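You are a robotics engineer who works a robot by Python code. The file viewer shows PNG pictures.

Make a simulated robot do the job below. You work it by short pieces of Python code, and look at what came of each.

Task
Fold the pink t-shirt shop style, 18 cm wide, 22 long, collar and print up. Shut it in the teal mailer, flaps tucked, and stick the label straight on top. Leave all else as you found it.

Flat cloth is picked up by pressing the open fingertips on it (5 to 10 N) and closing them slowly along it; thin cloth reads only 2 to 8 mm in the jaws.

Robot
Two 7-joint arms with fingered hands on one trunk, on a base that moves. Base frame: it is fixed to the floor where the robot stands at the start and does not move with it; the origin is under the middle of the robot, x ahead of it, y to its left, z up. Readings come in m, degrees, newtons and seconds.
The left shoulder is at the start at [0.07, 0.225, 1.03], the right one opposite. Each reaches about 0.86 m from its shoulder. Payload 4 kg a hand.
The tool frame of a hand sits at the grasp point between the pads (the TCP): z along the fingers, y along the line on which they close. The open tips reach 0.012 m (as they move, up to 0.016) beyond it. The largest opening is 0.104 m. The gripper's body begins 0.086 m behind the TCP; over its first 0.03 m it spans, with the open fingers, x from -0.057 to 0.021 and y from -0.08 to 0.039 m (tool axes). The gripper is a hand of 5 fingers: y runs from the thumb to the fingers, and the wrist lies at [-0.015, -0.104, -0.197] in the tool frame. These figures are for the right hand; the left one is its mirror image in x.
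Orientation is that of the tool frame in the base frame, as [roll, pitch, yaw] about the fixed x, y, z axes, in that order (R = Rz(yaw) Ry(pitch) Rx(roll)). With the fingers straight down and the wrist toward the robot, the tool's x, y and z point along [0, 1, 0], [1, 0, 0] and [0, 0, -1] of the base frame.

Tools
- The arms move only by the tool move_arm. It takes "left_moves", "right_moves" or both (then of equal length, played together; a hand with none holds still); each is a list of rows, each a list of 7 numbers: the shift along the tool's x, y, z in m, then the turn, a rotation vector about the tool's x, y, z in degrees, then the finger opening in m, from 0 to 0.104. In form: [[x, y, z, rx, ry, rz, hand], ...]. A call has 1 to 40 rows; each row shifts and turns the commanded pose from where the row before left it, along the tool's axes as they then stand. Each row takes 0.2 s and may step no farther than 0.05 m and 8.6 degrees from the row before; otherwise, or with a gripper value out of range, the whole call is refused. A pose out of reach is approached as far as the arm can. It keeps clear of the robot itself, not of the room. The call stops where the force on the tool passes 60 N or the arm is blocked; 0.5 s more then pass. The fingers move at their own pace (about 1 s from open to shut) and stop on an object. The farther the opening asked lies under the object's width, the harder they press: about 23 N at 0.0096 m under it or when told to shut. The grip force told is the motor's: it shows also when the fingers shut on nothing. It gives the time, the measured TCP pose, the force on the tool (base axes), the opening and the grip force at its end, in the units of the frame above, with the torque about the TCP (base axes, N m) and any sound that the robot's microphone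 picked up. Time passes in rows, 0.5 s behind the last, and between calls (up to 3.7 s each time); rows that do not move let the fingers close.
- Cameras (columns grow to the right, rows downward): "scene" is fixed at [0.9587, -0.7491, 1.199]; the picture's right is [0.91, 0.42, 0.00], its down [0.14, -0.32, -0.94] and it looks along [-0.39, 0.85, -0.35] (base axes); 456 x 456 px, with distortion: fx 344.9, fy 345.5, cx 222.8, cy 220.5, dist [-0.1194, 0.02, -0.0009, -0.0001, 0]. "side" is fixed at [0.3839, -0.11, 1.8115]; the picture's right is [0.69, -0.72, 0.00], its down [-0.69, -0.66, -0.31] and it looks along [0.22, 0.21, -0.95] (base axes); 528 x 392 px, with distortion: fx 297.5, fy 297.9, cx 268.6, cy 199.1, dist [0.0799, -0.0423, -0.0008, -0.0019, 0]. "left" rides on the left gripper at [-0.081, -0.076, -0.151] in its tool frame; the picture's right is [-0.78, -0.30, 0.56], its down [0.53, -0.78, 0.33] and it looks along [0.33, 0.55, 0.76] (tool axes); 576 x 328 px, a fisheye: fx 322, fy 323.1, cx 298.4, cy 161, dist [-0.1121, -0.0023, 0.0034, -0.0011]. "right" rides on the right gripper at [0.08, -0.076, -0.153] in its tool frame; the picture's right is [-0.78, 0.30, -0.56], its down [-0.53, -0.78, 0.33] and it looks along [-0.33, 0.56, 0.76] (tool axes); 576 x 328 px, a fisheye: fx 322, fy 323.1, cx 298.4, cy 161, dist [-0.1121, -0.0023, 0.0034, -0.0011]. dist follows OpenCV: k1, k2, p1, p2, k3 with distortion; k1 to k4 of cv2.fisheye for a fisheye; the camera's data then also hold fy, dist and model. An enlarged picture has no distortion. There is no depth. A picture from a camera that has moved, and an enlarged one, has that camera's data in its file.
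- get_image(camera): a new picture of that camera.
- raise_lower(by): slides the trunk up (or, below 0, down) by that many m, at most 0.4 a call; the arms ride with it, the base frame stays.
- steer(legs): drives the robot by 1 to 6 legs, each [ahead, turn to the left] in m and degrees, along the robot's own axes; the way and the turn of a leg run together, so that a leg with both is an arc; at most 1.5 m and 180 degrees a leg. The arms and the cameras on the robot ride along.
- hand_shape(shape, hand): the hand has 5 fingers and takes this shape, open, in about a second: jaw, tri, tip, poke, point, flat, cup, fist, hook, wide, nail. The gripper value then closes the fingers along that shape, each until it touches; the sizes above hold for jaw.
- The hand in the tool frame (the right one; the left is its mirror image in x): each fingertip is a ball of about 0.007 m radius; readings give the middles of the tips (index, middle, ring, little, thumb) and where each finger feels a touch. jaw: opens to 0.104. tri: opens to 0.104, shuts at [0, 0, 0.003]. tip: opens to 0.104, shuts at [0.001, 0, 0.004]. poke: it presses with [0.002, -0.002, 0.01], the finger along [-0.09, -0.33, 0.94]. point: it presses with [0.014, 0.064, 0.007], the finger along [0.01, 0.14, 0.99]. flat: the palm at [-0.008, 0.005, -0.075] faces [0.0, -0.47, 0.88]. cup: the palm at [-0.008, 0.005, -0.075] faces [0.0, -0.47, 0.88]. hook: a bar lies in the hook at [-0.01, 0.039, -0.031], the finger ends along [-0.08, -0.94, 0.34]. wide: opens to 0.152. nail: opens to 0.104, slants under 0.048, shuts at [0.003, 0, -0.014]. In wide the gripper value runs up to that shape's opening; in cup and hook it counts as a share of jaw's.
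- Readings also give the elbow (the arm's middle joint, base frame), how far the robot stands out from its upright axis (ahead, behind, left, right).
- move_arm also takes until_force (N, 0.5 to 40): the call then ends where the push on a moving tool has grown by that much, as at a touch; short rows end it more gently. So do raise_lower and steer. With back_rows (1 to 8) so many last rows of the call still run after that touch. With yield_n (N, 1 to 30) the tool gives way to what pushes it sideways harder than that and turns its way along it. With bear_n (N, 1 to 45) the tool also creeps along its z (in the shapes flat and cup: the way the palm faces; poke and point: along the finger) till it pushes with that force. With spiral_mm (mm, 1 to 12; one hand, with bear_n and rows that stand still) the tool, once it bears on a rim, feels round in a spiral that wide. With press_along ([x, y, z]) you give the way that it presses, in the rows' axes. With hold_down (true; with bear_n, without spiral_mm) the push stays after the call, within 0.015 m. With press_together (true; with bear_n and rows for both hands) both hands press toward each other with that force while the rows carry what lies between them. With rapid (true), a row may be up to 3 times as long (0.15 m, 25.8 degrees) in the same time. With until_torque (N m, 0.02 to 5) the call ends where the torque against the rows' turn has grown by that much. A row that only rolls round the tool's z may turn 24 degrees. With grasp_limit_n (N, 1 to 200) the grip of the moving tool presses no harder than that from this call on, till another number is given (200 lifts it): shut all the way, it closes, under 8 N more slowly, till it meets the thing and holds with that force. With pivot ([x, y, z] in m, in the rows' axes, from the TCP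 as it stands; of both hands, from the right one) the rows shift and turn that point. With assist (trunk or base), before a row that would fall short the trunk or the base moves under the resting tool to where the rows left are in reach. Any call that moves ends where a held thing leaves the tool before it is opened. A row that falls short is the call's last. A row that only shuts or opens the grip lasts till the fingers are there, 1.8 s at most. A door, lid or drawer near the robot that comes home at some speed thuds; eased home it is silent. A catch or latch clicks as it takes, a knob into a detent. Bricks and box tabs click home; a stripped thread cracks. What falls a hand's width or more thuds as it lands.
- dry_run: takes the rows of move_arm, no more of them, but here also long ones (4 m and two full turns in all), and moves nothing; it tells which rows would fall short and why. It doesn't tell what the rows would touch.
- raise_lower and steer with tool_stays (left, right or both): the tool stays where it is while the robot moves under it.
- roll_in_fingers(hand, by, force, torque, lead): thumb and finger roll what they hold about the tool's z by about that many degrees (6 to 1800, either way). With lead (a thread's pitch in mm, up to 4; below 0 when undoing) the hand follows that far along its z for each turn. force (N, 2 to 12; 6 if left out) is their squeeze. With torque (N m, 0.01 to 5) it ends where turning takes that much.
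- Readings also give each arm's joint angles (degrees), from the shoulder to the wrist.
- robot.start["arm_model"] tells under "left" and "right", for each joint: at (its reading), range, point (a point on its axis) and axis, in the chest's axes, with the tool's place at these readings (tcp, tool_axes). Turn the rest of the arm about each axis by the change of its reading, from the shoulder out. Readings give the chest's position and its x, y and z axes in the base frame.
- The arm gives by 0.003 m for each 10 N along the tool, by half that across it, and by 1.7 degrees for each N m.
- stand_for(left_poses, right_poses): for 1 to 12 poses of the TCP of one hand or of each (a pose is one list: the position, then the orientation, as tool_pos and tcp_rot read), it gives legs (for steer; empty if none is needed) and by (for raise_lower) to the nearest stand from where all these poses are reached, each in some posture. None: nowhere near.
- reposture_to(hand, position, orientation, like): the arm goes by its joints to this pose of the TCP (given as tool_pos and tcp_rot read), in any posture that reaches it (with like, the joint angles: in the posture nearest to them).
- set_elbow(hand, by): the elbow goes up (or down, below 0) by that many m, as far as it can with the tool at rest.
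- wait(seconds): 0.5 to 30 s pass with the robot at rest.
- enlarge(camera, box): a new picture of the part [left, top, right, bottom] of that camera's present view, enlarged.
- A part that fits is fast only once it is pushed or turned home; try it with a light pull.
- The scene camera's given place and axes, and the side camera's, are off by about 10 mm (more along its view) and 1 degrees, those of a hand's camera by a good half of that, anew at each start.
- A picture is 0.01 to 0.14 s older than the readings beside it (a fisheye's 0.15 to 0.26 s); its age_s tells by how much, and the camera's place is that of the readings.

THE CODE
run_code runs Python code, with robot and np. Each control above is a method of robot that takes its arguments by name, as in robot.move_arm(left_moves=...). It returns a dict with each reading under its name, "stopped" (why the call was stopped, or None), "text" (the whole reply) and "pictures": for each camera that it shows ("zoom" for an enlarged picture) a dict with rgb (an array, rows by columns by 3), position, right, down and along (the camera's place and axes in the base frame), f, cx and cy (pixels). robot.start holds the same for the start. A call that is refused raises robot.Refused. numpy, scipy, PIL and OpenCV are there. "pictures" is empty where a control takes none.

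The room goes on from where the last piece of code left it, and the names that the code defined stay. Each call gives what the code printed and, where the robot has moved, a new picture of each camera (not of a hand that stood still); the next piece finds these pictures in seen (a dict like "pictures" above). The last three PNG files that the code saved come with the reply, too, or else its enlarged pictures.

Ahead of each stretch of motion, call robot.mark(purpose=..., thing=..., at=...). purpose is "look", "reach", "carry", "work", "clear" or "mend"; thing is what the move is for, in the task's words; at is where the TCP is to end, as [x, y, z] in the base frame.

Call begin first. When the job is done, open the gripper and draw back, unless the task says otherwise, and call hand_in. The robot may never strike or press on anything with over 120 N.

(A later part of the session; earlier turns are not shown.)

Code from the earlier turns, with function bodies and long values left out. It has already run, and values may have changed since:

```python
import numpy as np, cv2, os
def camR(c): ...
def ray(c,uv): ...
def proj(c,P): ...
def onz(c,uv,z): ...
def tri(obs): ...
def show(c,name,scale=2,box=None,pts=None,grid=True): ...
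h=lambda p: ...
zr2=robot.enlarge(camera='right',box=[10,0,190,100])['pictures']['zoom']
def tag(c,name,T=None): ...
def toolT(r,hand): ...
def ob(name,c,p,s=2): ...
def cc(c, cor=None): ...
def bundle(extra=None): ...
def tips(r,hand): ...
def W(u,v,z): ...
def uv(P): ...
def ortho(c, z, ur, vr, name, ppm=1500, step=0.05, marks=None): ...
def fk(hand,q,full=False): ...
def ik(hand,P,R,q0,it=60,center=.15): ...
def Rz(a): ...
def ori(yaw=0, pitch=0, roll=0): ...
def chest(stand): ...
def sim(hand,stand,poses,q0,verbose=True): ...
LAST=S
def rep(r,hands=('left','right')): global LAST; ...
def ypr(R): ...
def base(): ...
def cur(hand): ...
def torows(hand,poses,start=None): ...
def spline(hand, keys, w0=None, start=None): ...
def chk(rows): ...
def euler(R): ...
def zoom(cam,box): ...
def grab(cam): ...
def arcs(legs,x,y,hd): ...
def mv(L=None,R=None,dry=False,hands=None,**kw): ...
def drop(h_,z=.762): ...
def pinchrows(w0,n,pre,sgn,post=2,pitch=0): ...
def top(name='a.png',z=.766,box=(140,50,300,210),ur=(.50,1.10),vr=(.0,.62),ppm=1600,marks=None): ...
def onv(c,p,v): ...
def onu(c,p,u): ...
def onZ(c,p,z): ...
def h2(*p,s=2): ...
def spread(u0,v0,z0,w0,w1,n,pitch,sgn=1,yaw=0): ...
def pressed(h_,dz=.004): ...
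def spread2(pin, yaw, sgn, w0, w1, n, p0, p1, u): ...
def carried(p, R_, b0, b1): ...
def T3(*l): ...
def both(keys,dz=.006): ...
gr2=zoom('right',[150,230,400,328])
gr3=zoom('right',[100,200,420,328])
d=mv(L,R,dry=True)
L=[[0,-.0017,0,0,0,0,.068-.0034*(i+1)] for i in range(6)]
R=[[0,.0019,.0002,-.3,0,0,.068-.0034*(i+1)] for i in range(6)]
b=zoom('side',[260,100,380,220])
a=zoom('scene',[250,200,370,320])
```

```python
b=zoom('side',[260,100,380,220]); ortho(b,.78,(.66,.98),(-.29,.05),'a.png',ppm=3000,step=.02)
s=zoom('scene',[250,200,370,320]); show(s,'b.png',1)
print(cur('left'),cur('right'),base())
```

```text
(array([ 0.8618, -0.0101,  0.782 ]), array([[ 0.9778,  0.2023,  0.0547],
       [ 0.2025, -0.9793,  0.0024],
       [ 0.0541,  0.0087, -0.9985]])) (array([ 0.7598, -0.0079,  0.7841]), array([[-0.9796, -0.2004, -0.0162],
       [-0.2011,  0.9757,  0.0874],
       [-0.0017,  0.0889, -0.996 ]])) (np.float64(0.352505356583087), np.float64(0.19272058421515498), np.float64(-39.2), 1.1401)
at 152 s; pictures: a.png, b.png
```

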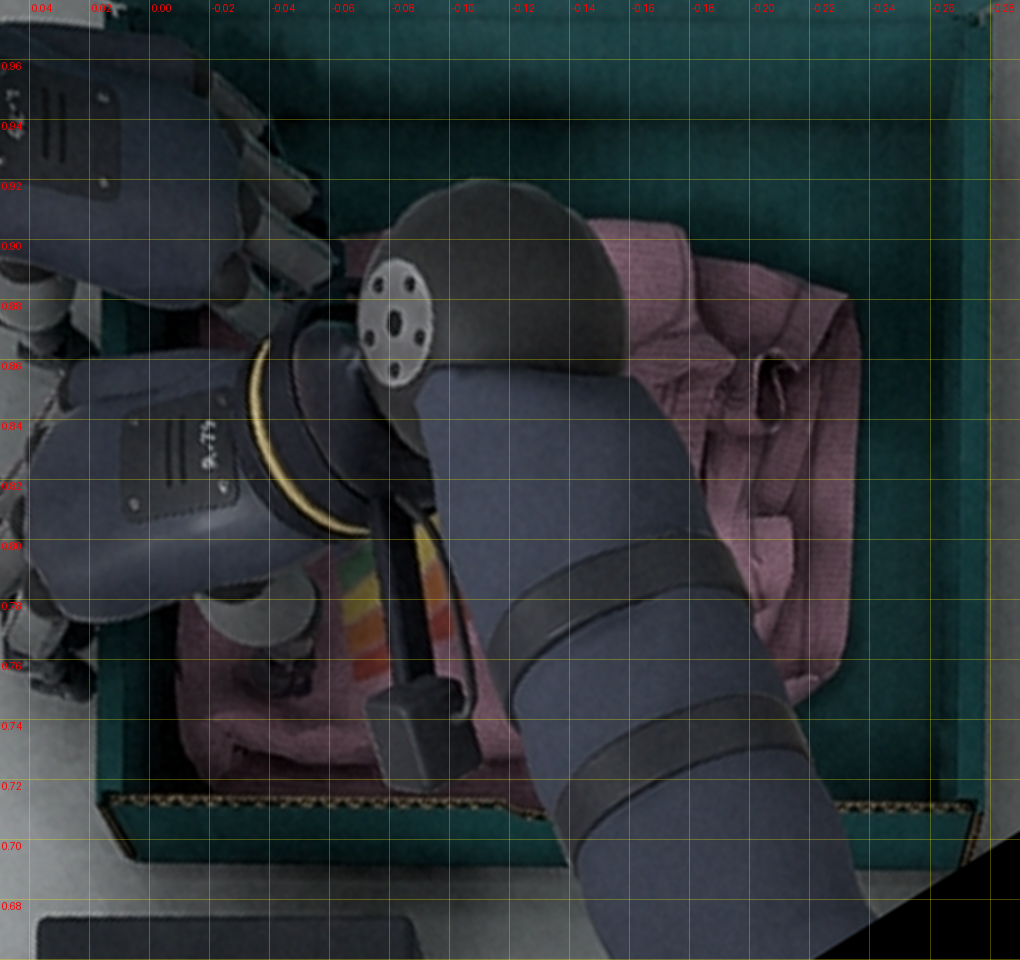

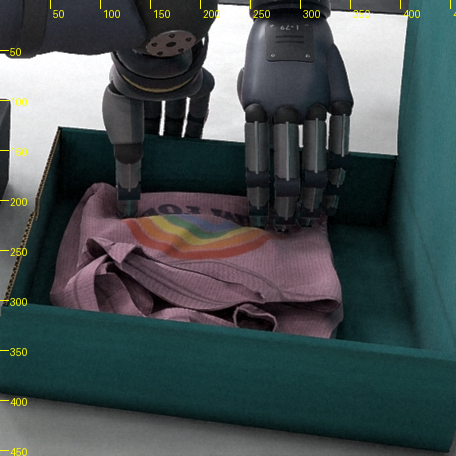

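```python
s=zoom('scene',[258,244,346,292]); show(s,'a.png',2)
l=grab('left'); r_=grab('right'); show(l,'b.png',2); show(r_,'c.png',2)
print(s['rgb'].shape)
```

```text
(456, 456, 3)
at 152 s; pictures: a.png, b.png, c.png
```

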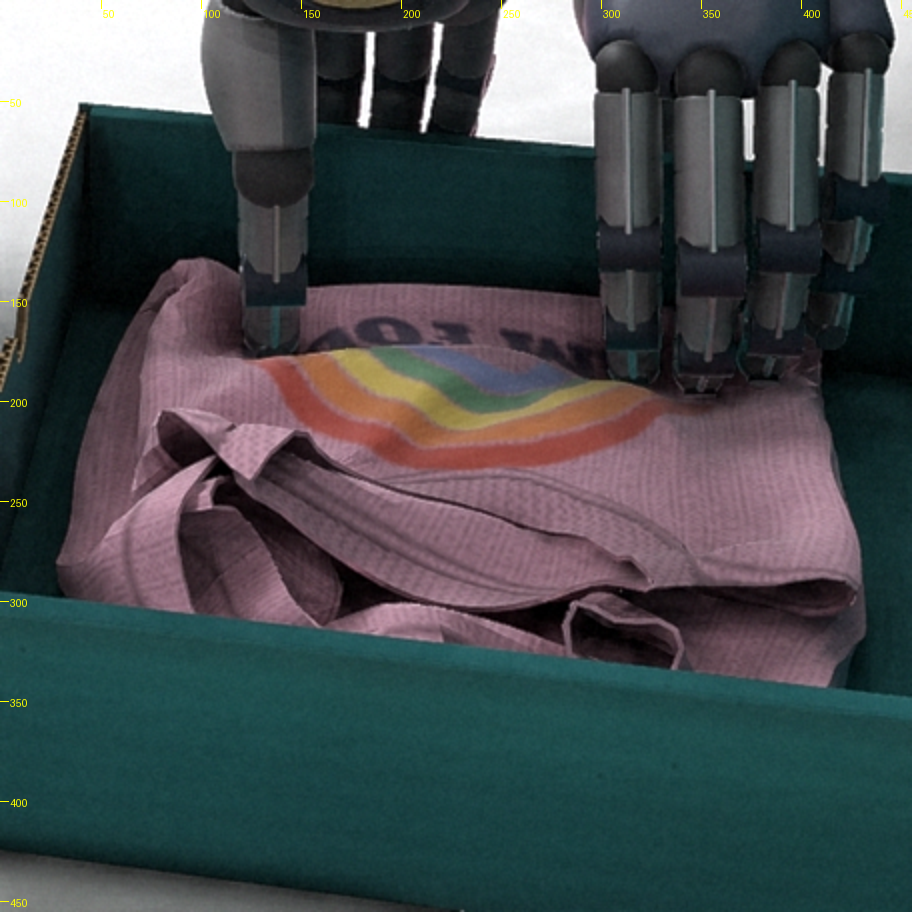

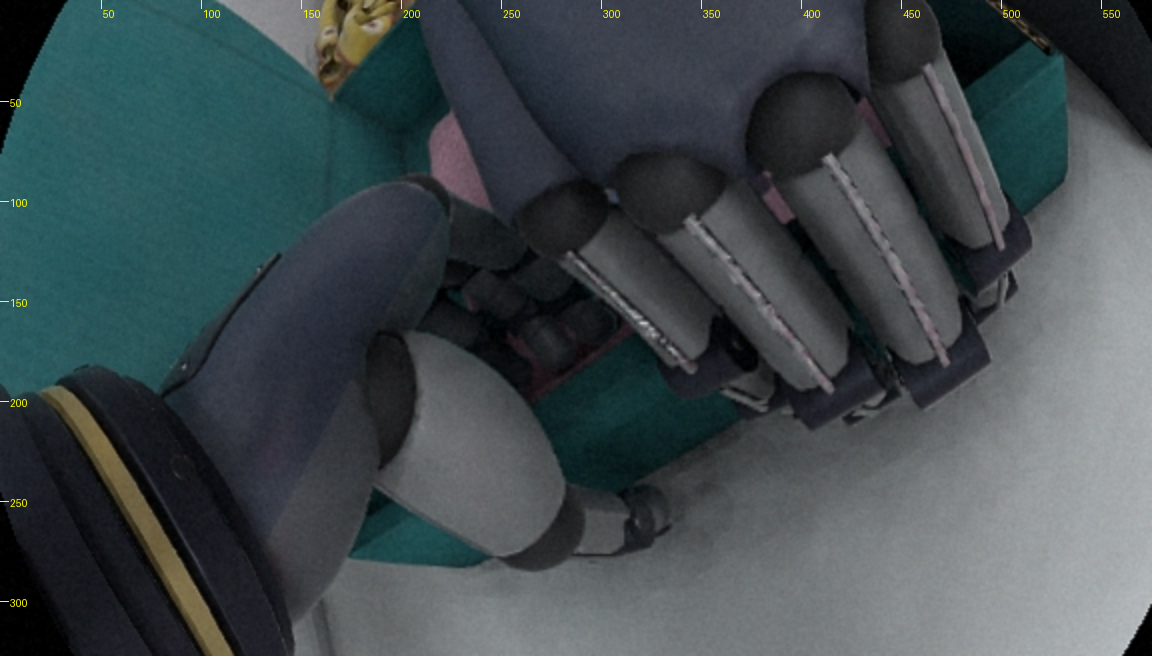

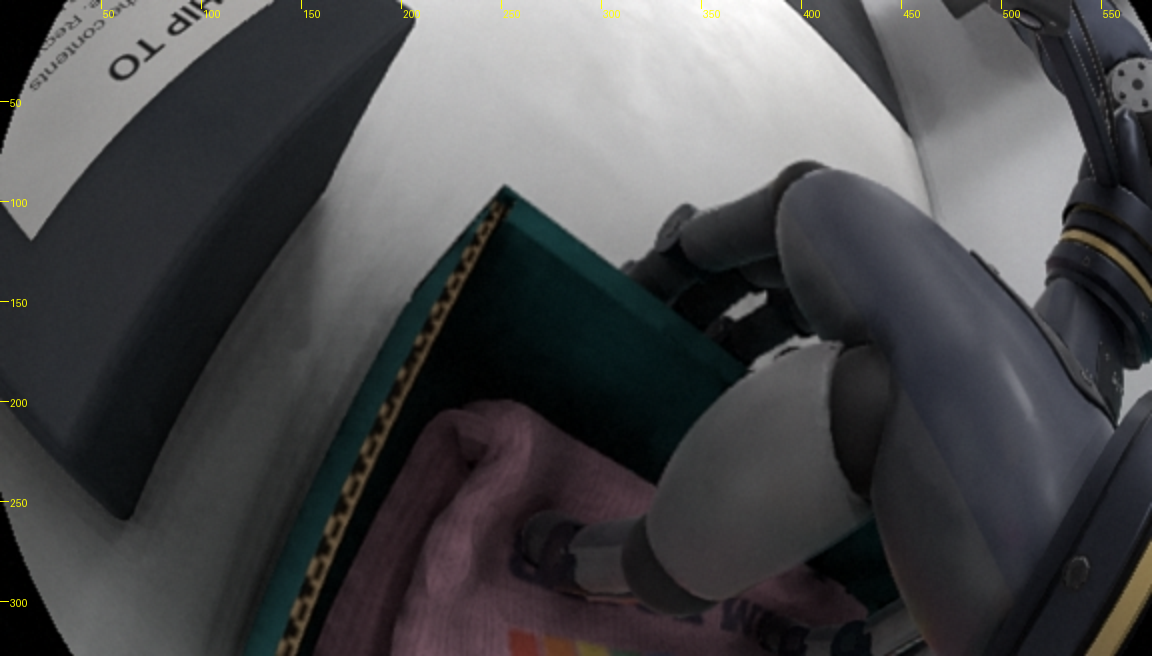

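```python
robot.mark(purpose='mend',thing='pink t-shirt',at=[float(x) for x in W(.765,-.14,.87)])
pl,Rl=cur('left'); pr,Rr=cur('right')
L=spline('left',[(3,pl+[0,0,.03],Rl,.048),(5,pl+[0,-.004,.064],Rl,.046),(11,(.872,-.115,.875),ori(-90,0,3),.034)],w0=.048,start=pressed('left',.002))
R=spline('right',[(3,pr+[0,0,.03],Rr,.048),(5,pr+[0,-.004,.064],Rr,.046),(11,(.757,-.16,.875),ori(90,3,0),.034)],w0=.048,start=pressed('right',.002))
L=torows('left',L,pressed('left',.002)); R=torows('right',R,pressed('right',.002))
r=mv(L,R,dry=True)
if 'every row' in r['text']:
    mv(L,R)
    b=zoom('side',[260,100,380,220]); ortho(b,.78,(.66,.98),(-.29,.05),'a.png',ppm=3000,step=.02)
    s=zoom('scene',[258,234,346,302]); show(s,'b.png',2)
```

```text
[(11, np.float64(0.027), np.float64(0.1)), (11, np.float64(0.039), np.float64(0.6))]
every row is in reach
left fingertips at the last pose, as now bent (base frame): [[0.879, 0.033, 0.869], [0.895, 0.036, 0.87], [0.911, 0.04, 0.875], [0.925, 0.04, 0.888], [0.872, 0.096, 0.871]]
right fingertips at the last pose, as now bent (base frame): [[0.762, 0.025, 0.87], [0.778, 0.03, 0.87], [0.795, 0.031, 0.873], [0.809, 0.035, 0.886], [0.781, -0.036, 0.868]]
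[(11, np.float64(0.027), np.float64(0.1)), (11, np.float64(0.039), np.float64(0.6))]
t=155.7 stopped: None
l uvz [ 0.8729 -0.1144  0.8732] ypr [-90.   -0.4   2.7] F [0.9 3.  3.8] w 0.0342 gf 0.0 q [ 63  34 -63  92  66 -64  -2]
r uvz [ 0.7571 -0.1598  0.8725] ypr [89.9  3.3  0.4] F [ 0.7 -1.7 -7. ] w 0.0333 gf 0.1 q [ 73  15 -72  61 109 -91 -85]
  | left joints allow a turn about the tool's z of: [110.0, -130.0]
  | right joints allow a turn about the tool's z of: [240.0, -90.0]
at 156 s; pictures: scene, right, left, side, a.png, b.png
```

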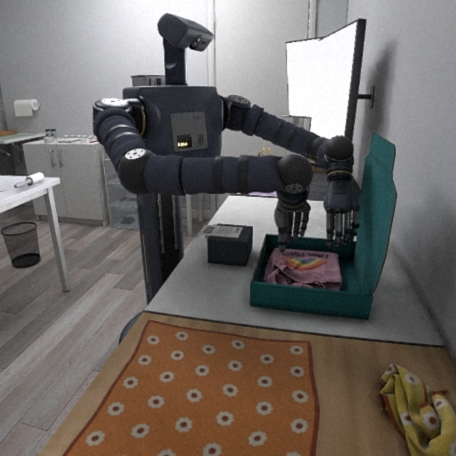

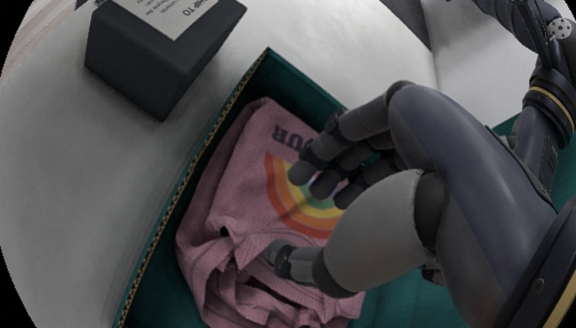

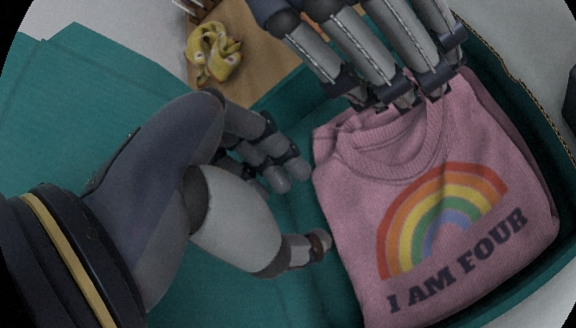

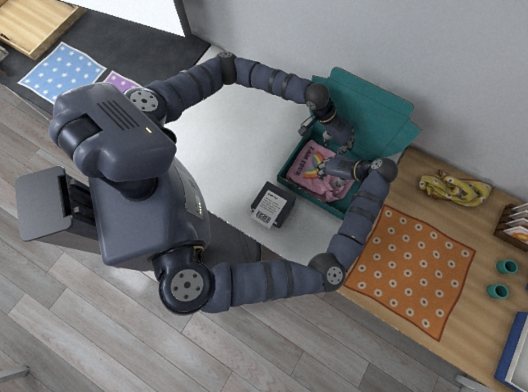

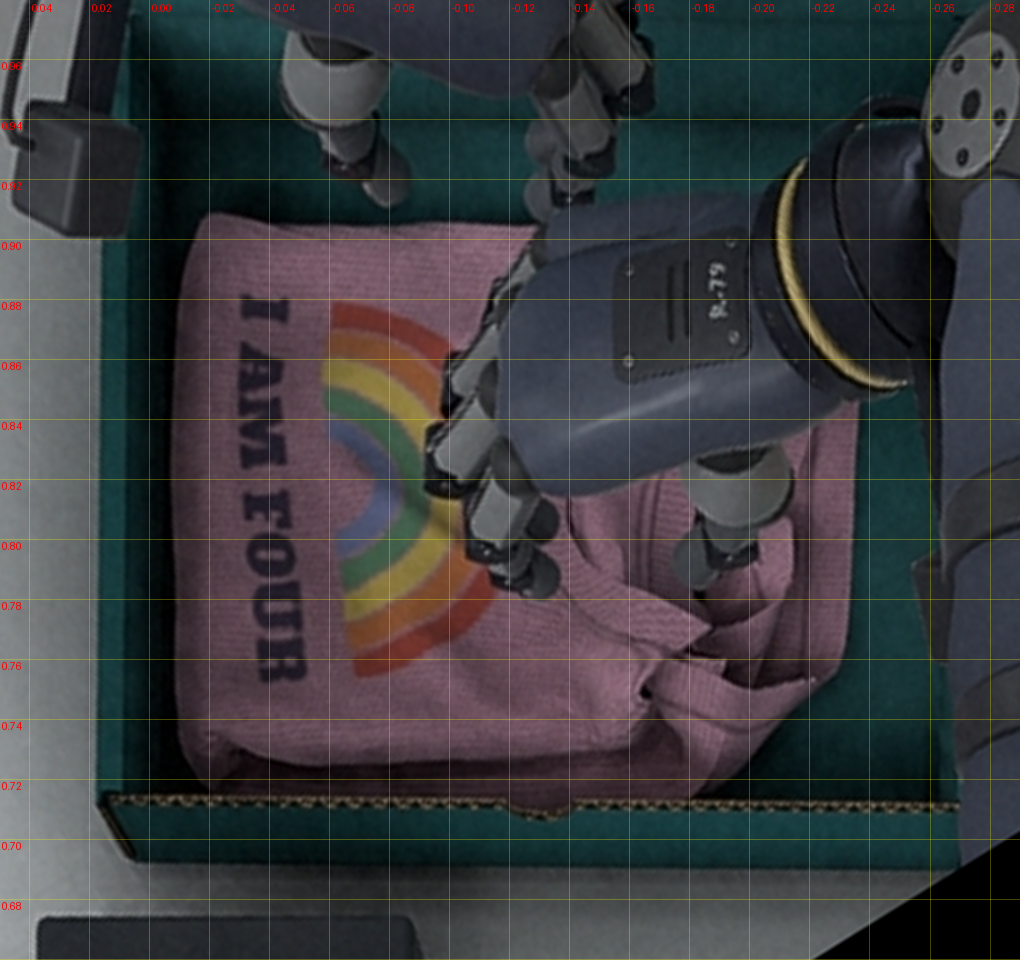

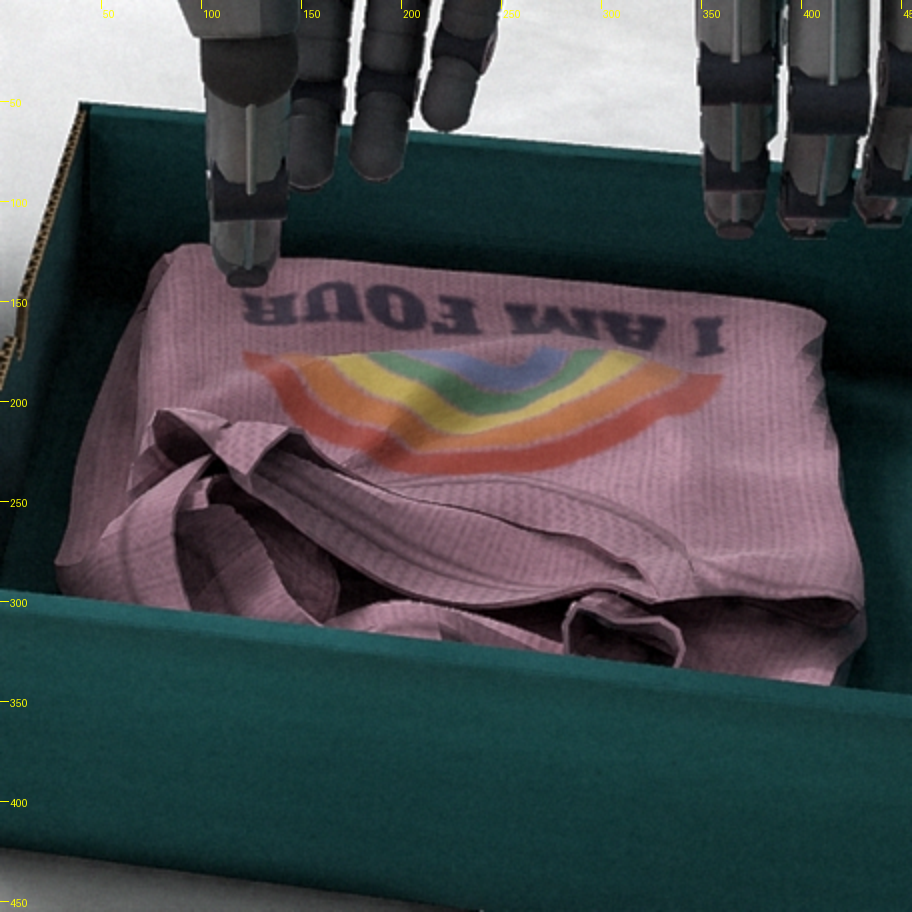

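```python
zr=zoom('right',[160,180,330,328]); show(zr,'a.png',2)
zl=zoom('left',[290,50,500,230]); show(zl,'b.png',2)
r_=grab('right'); ortho(r_,.785,(.68,.93),(-.28,-.08),'c.png',ppm=4000,step=.02)
print(zr['rgb'].shape, zl['rgb'].shape)
```

```text
(576, 576, 3) (576, 576, 3)
at 156 s; pictures: a.png, b.png, c.png
```

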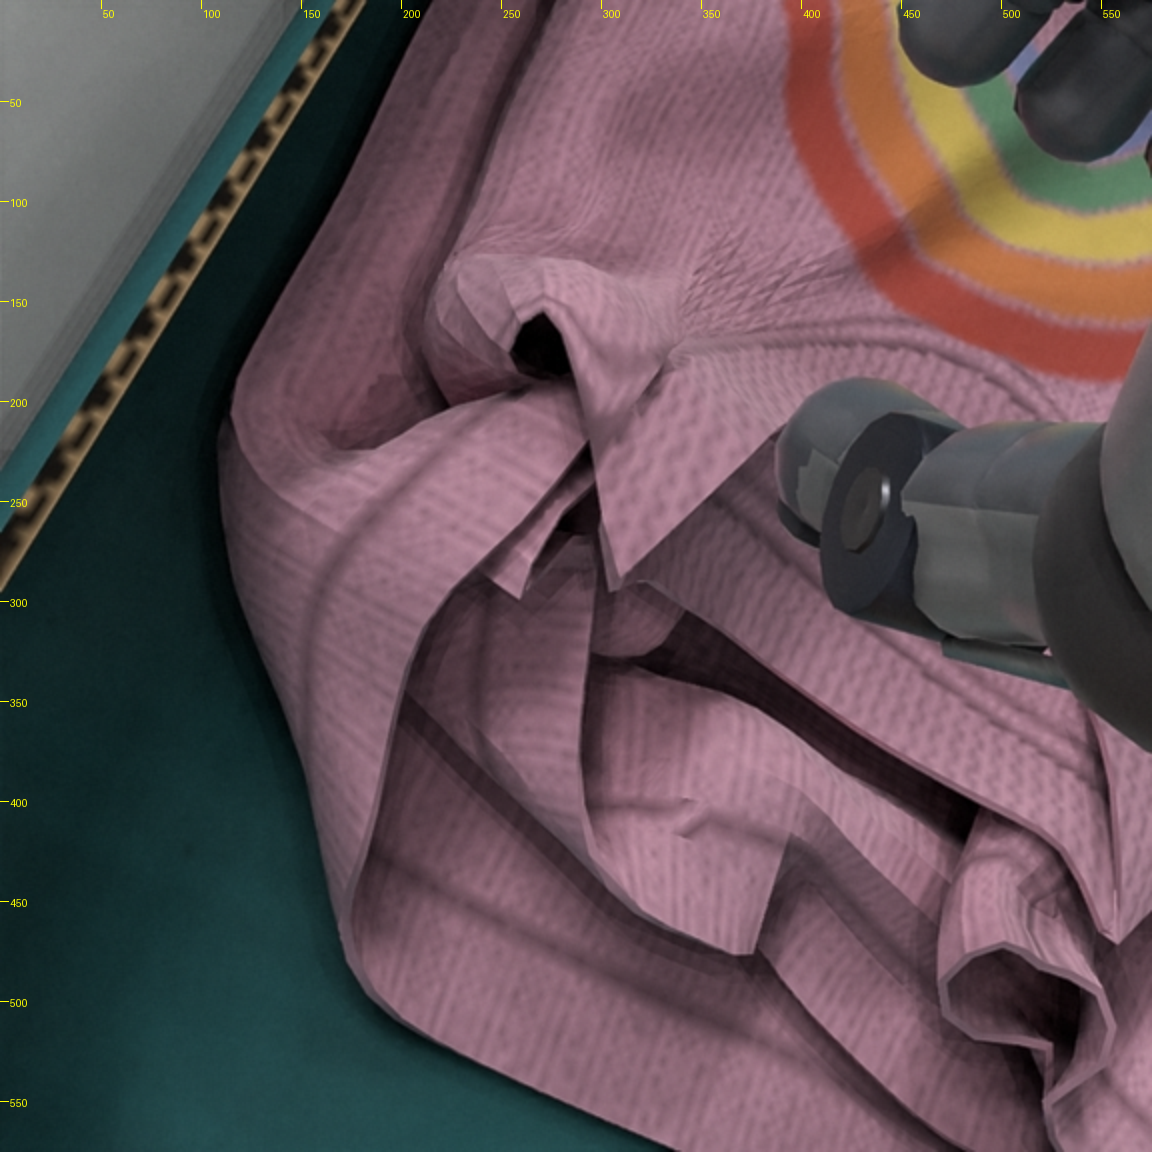

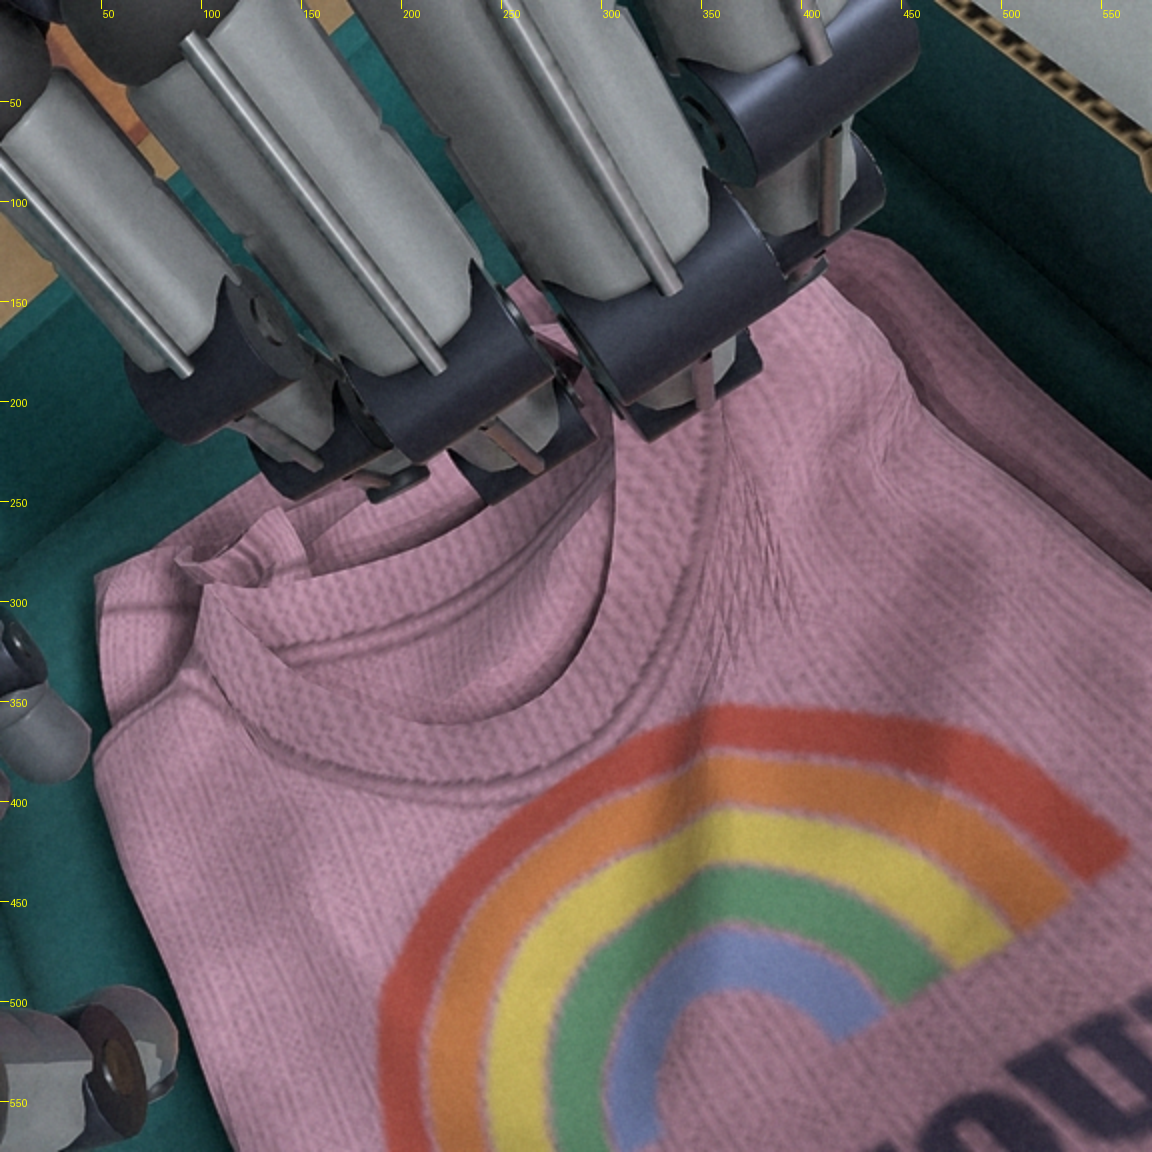

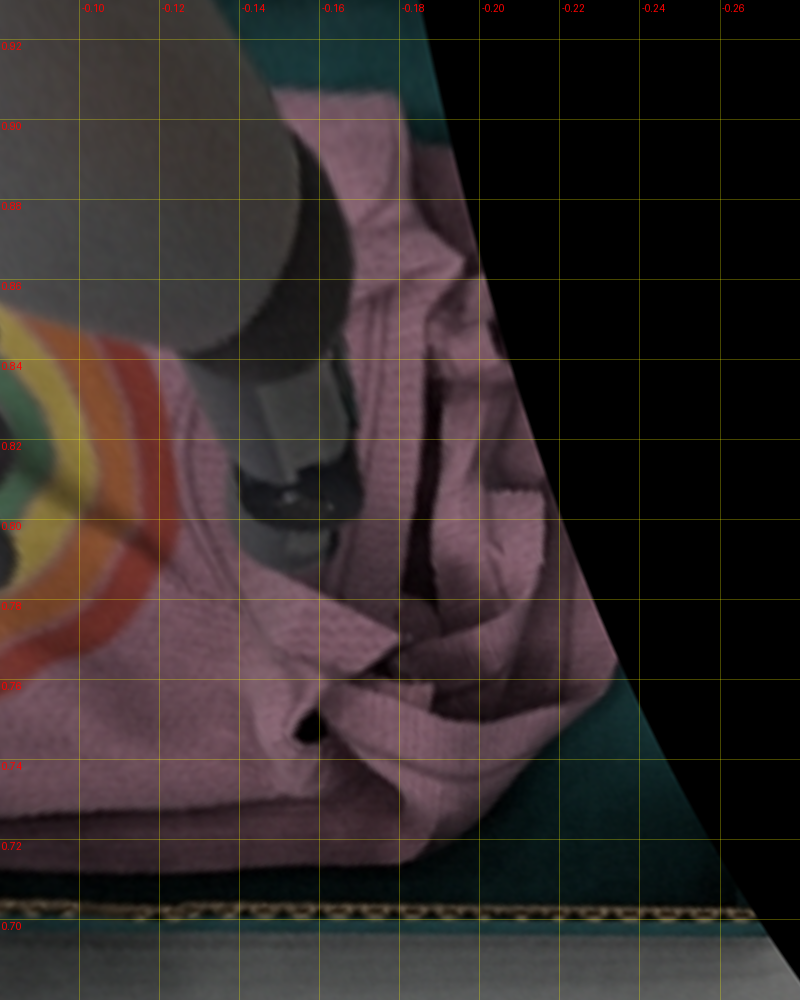

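```python
F={'collar tip near':((615,585),(250,478)),'shoulder curl top':((540,312),(160,420)),'hem corner':((588,440),(218,457)),'tri tip':((520,597),(208,505)),'far hem curl':((1003,945),(603,595)),'flap corner':((753,953),(443,640)),'collar far tip':((1117,943),(655,602)),'near edge':((222,420),(60,565)),'inner flap':((592,540),(232,508))}
for k,(a,c) in F.items(): print(k,T3((zr,a,2),(s,c,2)))
print('far shoulder',T3((zl,(97,765),2),(s,(862,600),2)))
print('far collar tip',T3((zl,(205,585),2),(s,(655,602),2)))
print('far seam',T3((zl,(195,668),2),(s,(693,588),2)))
print('rainbow top', T3((zl,(725,705),2),(s,(358,463),2)))
zl2=zoom('left',[300,100,576,328]); show(zl2,'a.png',2)
zr2=zoom('right',[190,230,380,400]); show(zr2,'b.png',2)
```

```text
collar tip near (array([ 0.7606, -0.1889,  0.8114]), array([0.0005, 0.0005]))
shoulder curl top (array([ 0.7379, -0.1643,  0.8116]), array([0.001, 0.001]))
hem corner (array([ 0.752 , -0.1739,  0.8079]), array([0.0002, 0.0002]))
tri tip (array([ 0.7518, -0.1934,  0.8058]), array([0.0009, 0.0009]))
far hem curl (array([ 0.8393, -0.2039,  0.7973]), array([0.0017, 0.0017]))
flap corner (array([ 0.8058, -0.2155,  0.7892]), array([0.0002, 0.0002]))
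collar far tip (array([ 0.8537, -0.1993,  0.7973]), array([0.002, 0.002]))
near edge (array([ 0.7164, -0.183 ,  0.7793]), array([0.0002, 0.0002]))
inner flap (array([ 0.758 , -0.183 ,  0.8007]), array([0.0022, 0.0022]))
far shoulder (array([ 0.8987, -0.1782,  0.7895]), array([0.0011, 0.0011]))
far collar tip (array([ 0.8536, -0.1967,  0.7945]), array([0.001, 0.001]))
far seam (array([ 0.8638, -0.1824,  0.7915]), array([0.002, 0.002]))
rainbow top (array([ 0.7847, -0.1194,  0.7811]), array([0.0004, 0.0004]))
Traceback (most recent call last):
  File "code77", line 8, in <module>
    zr2=zoom('right',[190,230,380,400]); show(zr2,'b.png',2)
  File "code12", line 41, in zoom
    return tag(robot.enlarge(camera=cam,box=[int(b) for b in box])['pictures']['zoom'],cam)
               ~~~~~~~~~~~~~^^^^^^^^^^^^^^^^^^^^^^^^^^^^^^^^^^^^^^
Refused: 400 is not a number from 0 to 328
at 156 s; pictures: a.png
```

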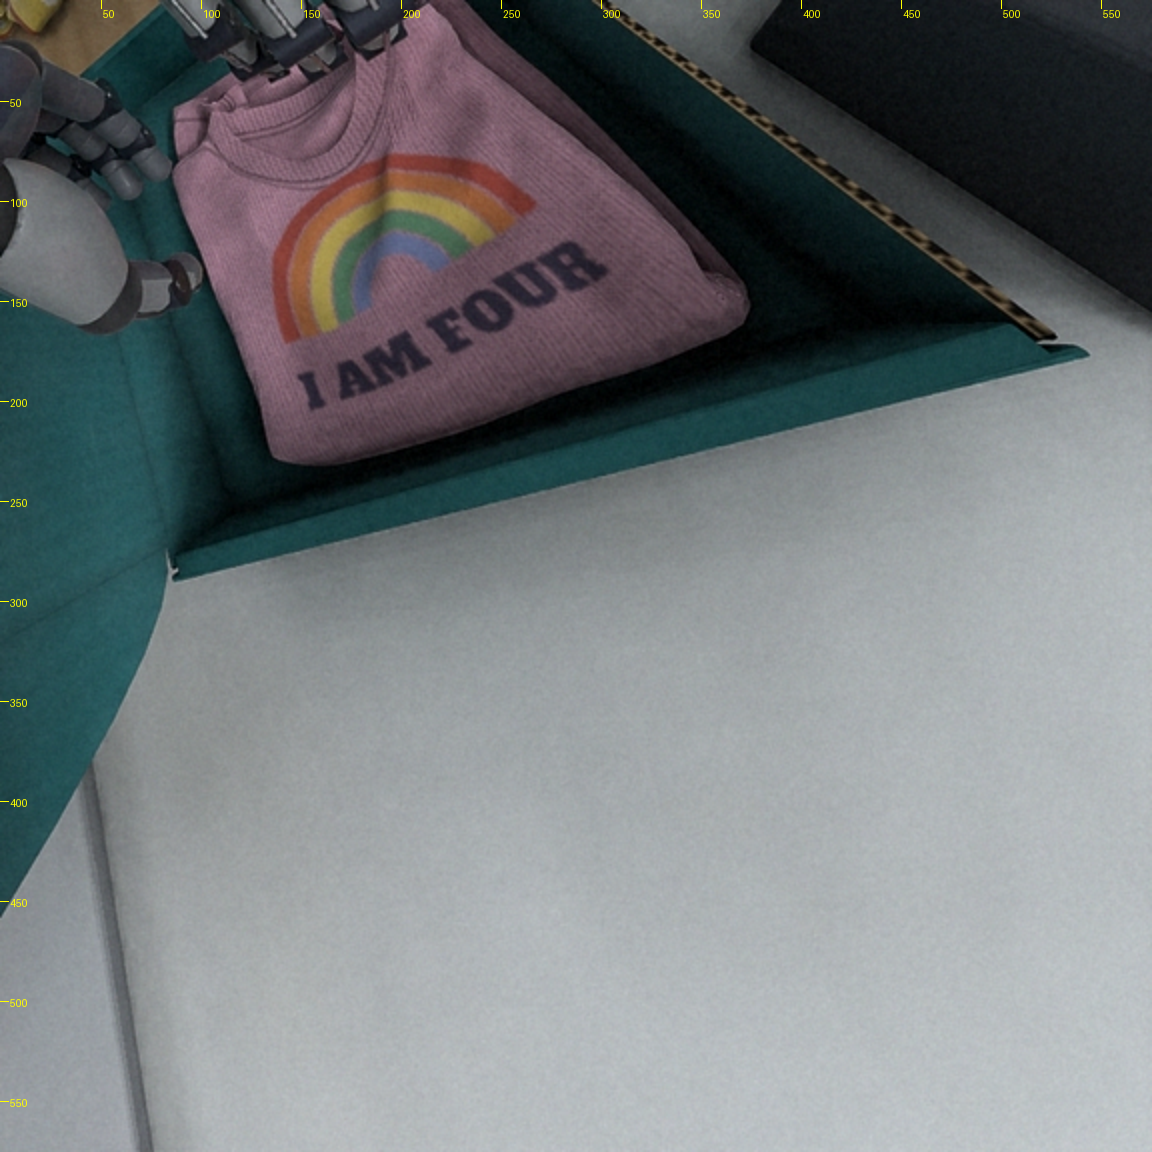

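```python
def pinpose(pin,R_,w,sgn):
    # pin: uvz of the middle of the digit that stays; sgn=+1 thumb, -1 fingers
    return (np.array(pin,float)+sgn*uv(R_[:,1])*(w/2+.007)-uv(R_[:,2])*.003,R_,w)
robot.mark(purpose='mend',thing='pink t-shirt',at=[float(x) for x in W(.742,-.18,.795)])
Rl=ori(-90,-8,4); Rr=ori(88,2,0)
pinL=(.881,-.151,.7865); pinR=(.741,-.213,.790)
pl=pinpose(pinL,Rl,.034,1); pr=pinpose(pinR,Rr,.066,1)
L=spline('left',[(4,pl[0]+[-.002,.004,.035],Rl,.034),(8,pl[0],Rl,.034)])
R=spline('right',[(4,pr[0]+[.002,0,.035],Rr,.066),(8,pr[0],Rr,.066)])
L+=[pl]; R+=[pr]
for i in range(1,9):
    L.append(pinpose(pinL,Rl,.034*(1-i/8),1)); R.append(pinpose(pinR,Rr,.066-.018*i/8,1))
L+=[L[-1]]*2; R+=[R[-1]]*2
r=mv(L,R,dry=True)
if 'every row' in r['text']:
    mv(L,R,grasp_limit_n=15)
    s=zoom('scene',[258,234,346,302]); show(s,'b.png',2)
    zr=zoom('right',[160,130,400,328]); show(zr,'a.png',2)
    zl=zoom('left',[180,80,420,328]); show(zl,'c.png',2)
```

```text
[(19, np.float64(0.025), np.float64(2.8)), (19, np.float64(0.013), np.float64(0.9))]
every row is in reach
left fingertips at the last pose, as now bent (base frame): [[0.894, 0.0, 0.782], [0.911, 0.002, 0.783], [0.926, 0.004, 0.788], [0.942, 0.004, 0.8], [0.89, 0.047, 0.79]]
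right fingertips at the last pose, as now bent (base frame): [[0.754, -0.005, 0.791], [0.771, -0.002, 0.791], [0.787, 0.002, 0.794], [0.802, 0.006, 0.807], [0.768, -0.052, 0.79]]
[(19, np.float64(0.025), np.float64(2.8)), (19, np.float64(0.013), np.float64(0.9))]
t=160.0 stopped: None
l uvz [ 0.8809 -0.159   0.7886] ypr [-89.9  -7.9   4. ] F [1.6 2.9 4.1] w 0.0093 gf 15.1 q [ 62  21 -68  71  62 -62  -8]
r uvz [ 0.7427 -0.1821  0.7939] ypr [88.4  2.3 -0.4] F [ 0.1 -0.5 -5.3] w 0.0352 gf 1.3 q [ 67  17 -74  58 106 -85 -92]
  | left_mean force: [1.01, 3.15, 4.3]
  | right_mean force: [-0.09, -0.5, -5.21]
  | left joints allow a turn about the tool's z of: [50.0, -90.0]
  | right joints allow a turn about the tool's z of: [220.0, -80.0]
at 160 s; pictures: scene, right, left, side, b.png, a.png, c.png
```

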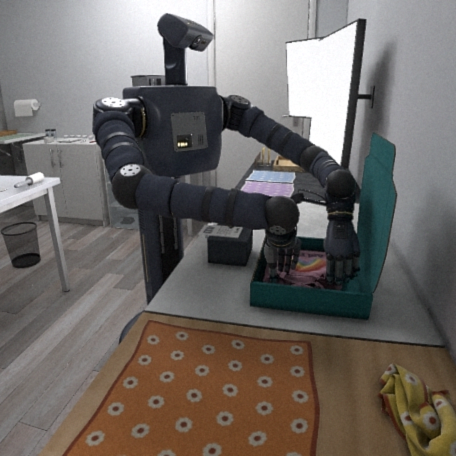

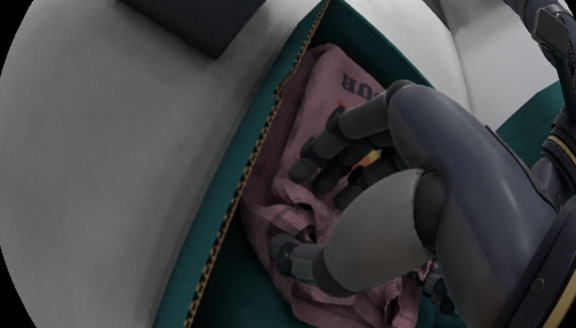

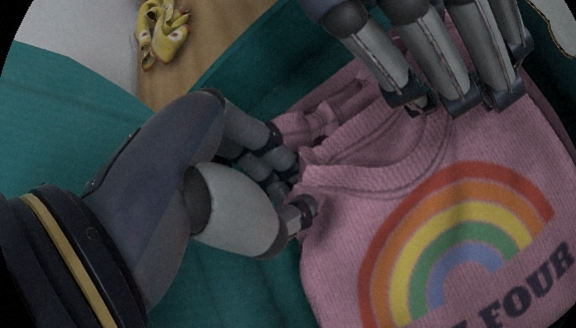

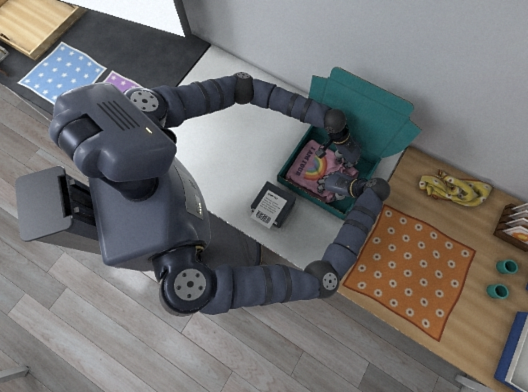

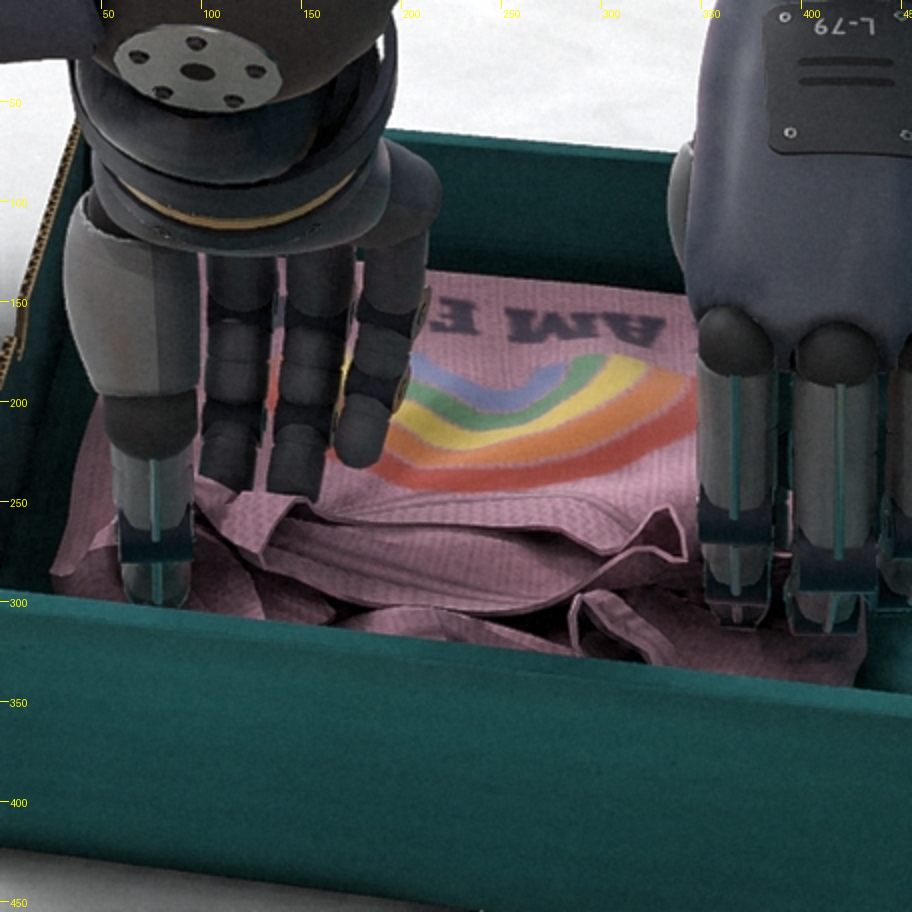

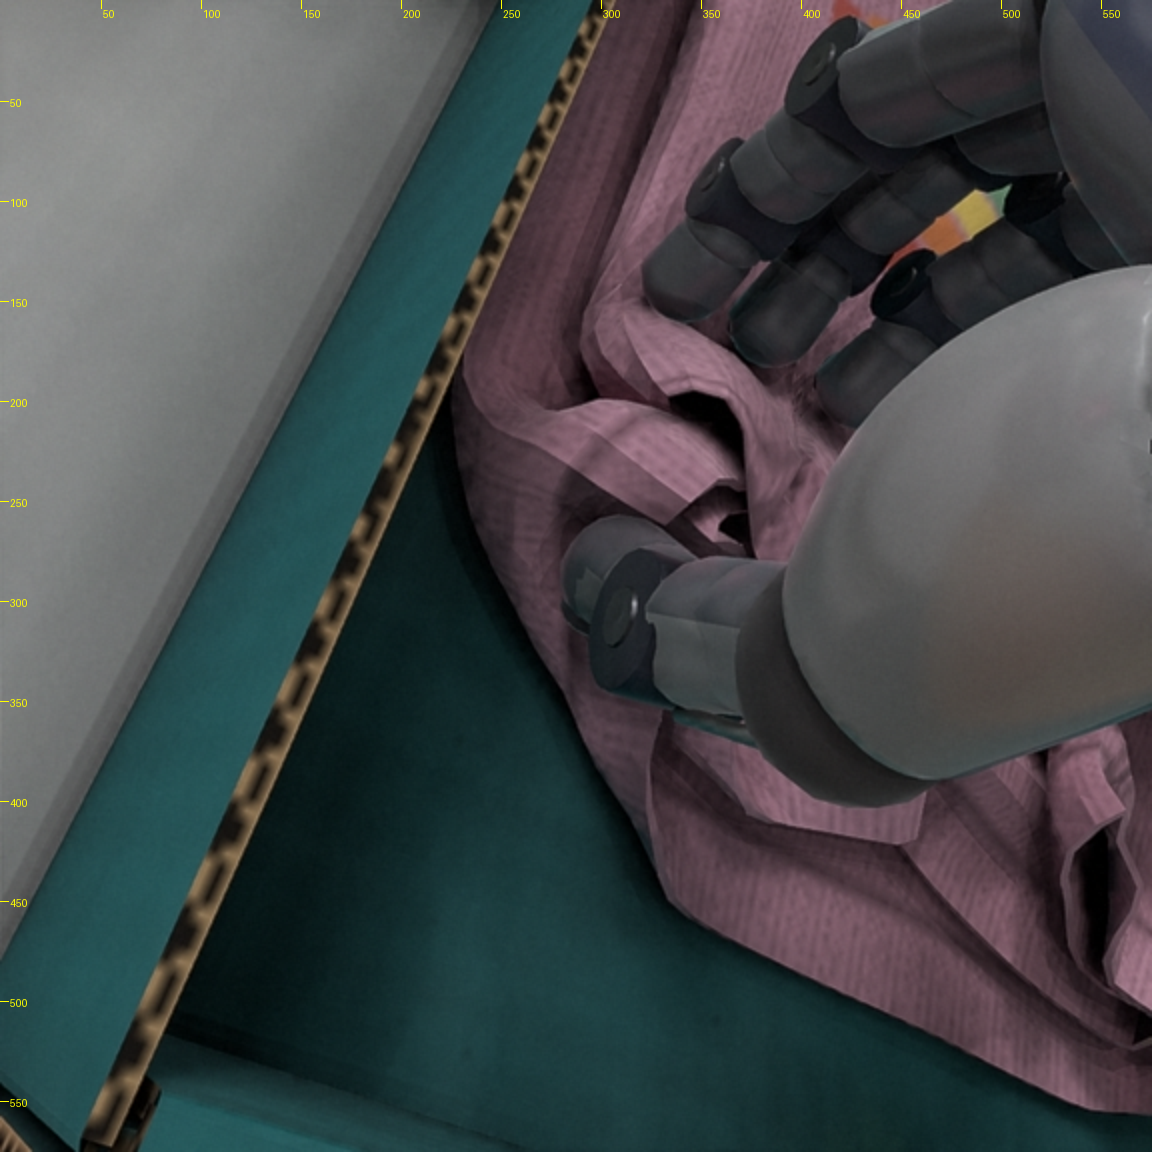

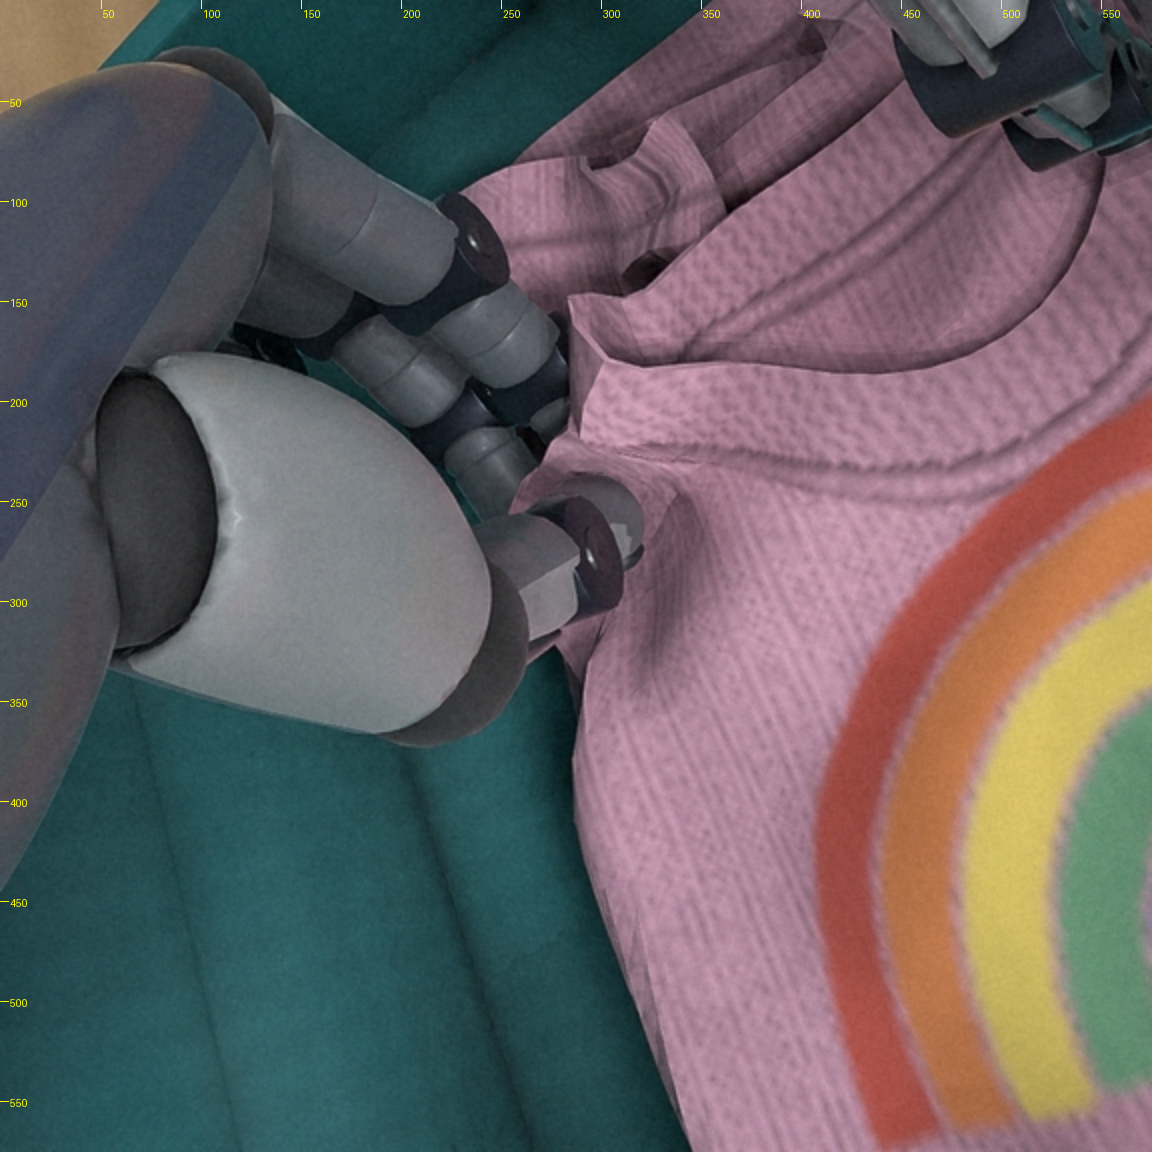

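```python
robot.mark(purpose='mend',thing='pink t-shirt',at=[float(x) for x in W(.742,-.198,.791)])
Rr=ori(88,2,0)
R=[pinpose((.7415,-.207,.790-.003*min(1,i/3)),Rr,.035*(1-i/8),1) for i in range(1,9)]
R+=[R[-1]]*2
L=spline('left',[(3,(.881,-.161,.796),ori(-90,-8,4),0),(10,(.880,-.178,.803),ori(-90,-5,4),0)],w0=0)
mv(L,R,grasp_limit_n=15)
s=zoom('scene',[258,234,346,302]); show(s,'b.png',2)
zr=zoom('right',[160,130,400,328]); show(zr,'a.png',2)
zl=zoom('left',[180,80,420,328]); show(zl,'c.png',2)
```

```text
[(10, np.float64(0.004), np.float64(0.7)), (10, np.float64(0.003), np.float64(0.6))]
t=162.5 stopped: None
l uvz [ 0.8801 -0.1781  0.8035] ypr [-89.9  -5.    4.2] F [2.4 4.5 0.8] w 0.0077 gf 15.2 q [ 63  20 -67  70  62 -61  -8]
r uvz [ 0.7419 -0.2004  0.7905] ypr [87.9  2.2  0.1] F [ 0.1  0.4 -5.1] w 0.0115 gf 14.8 q [ 67  17 -74  54 106 -87 -95]
  | left joints allow a turn about the tool's z of: [50.0, -110.0]
  | right joints allow a turn about the tool's z of: [220.0, -80.0]
at 162 s; pictures: scene, right, left, side, b.png, a.png, c.png
```

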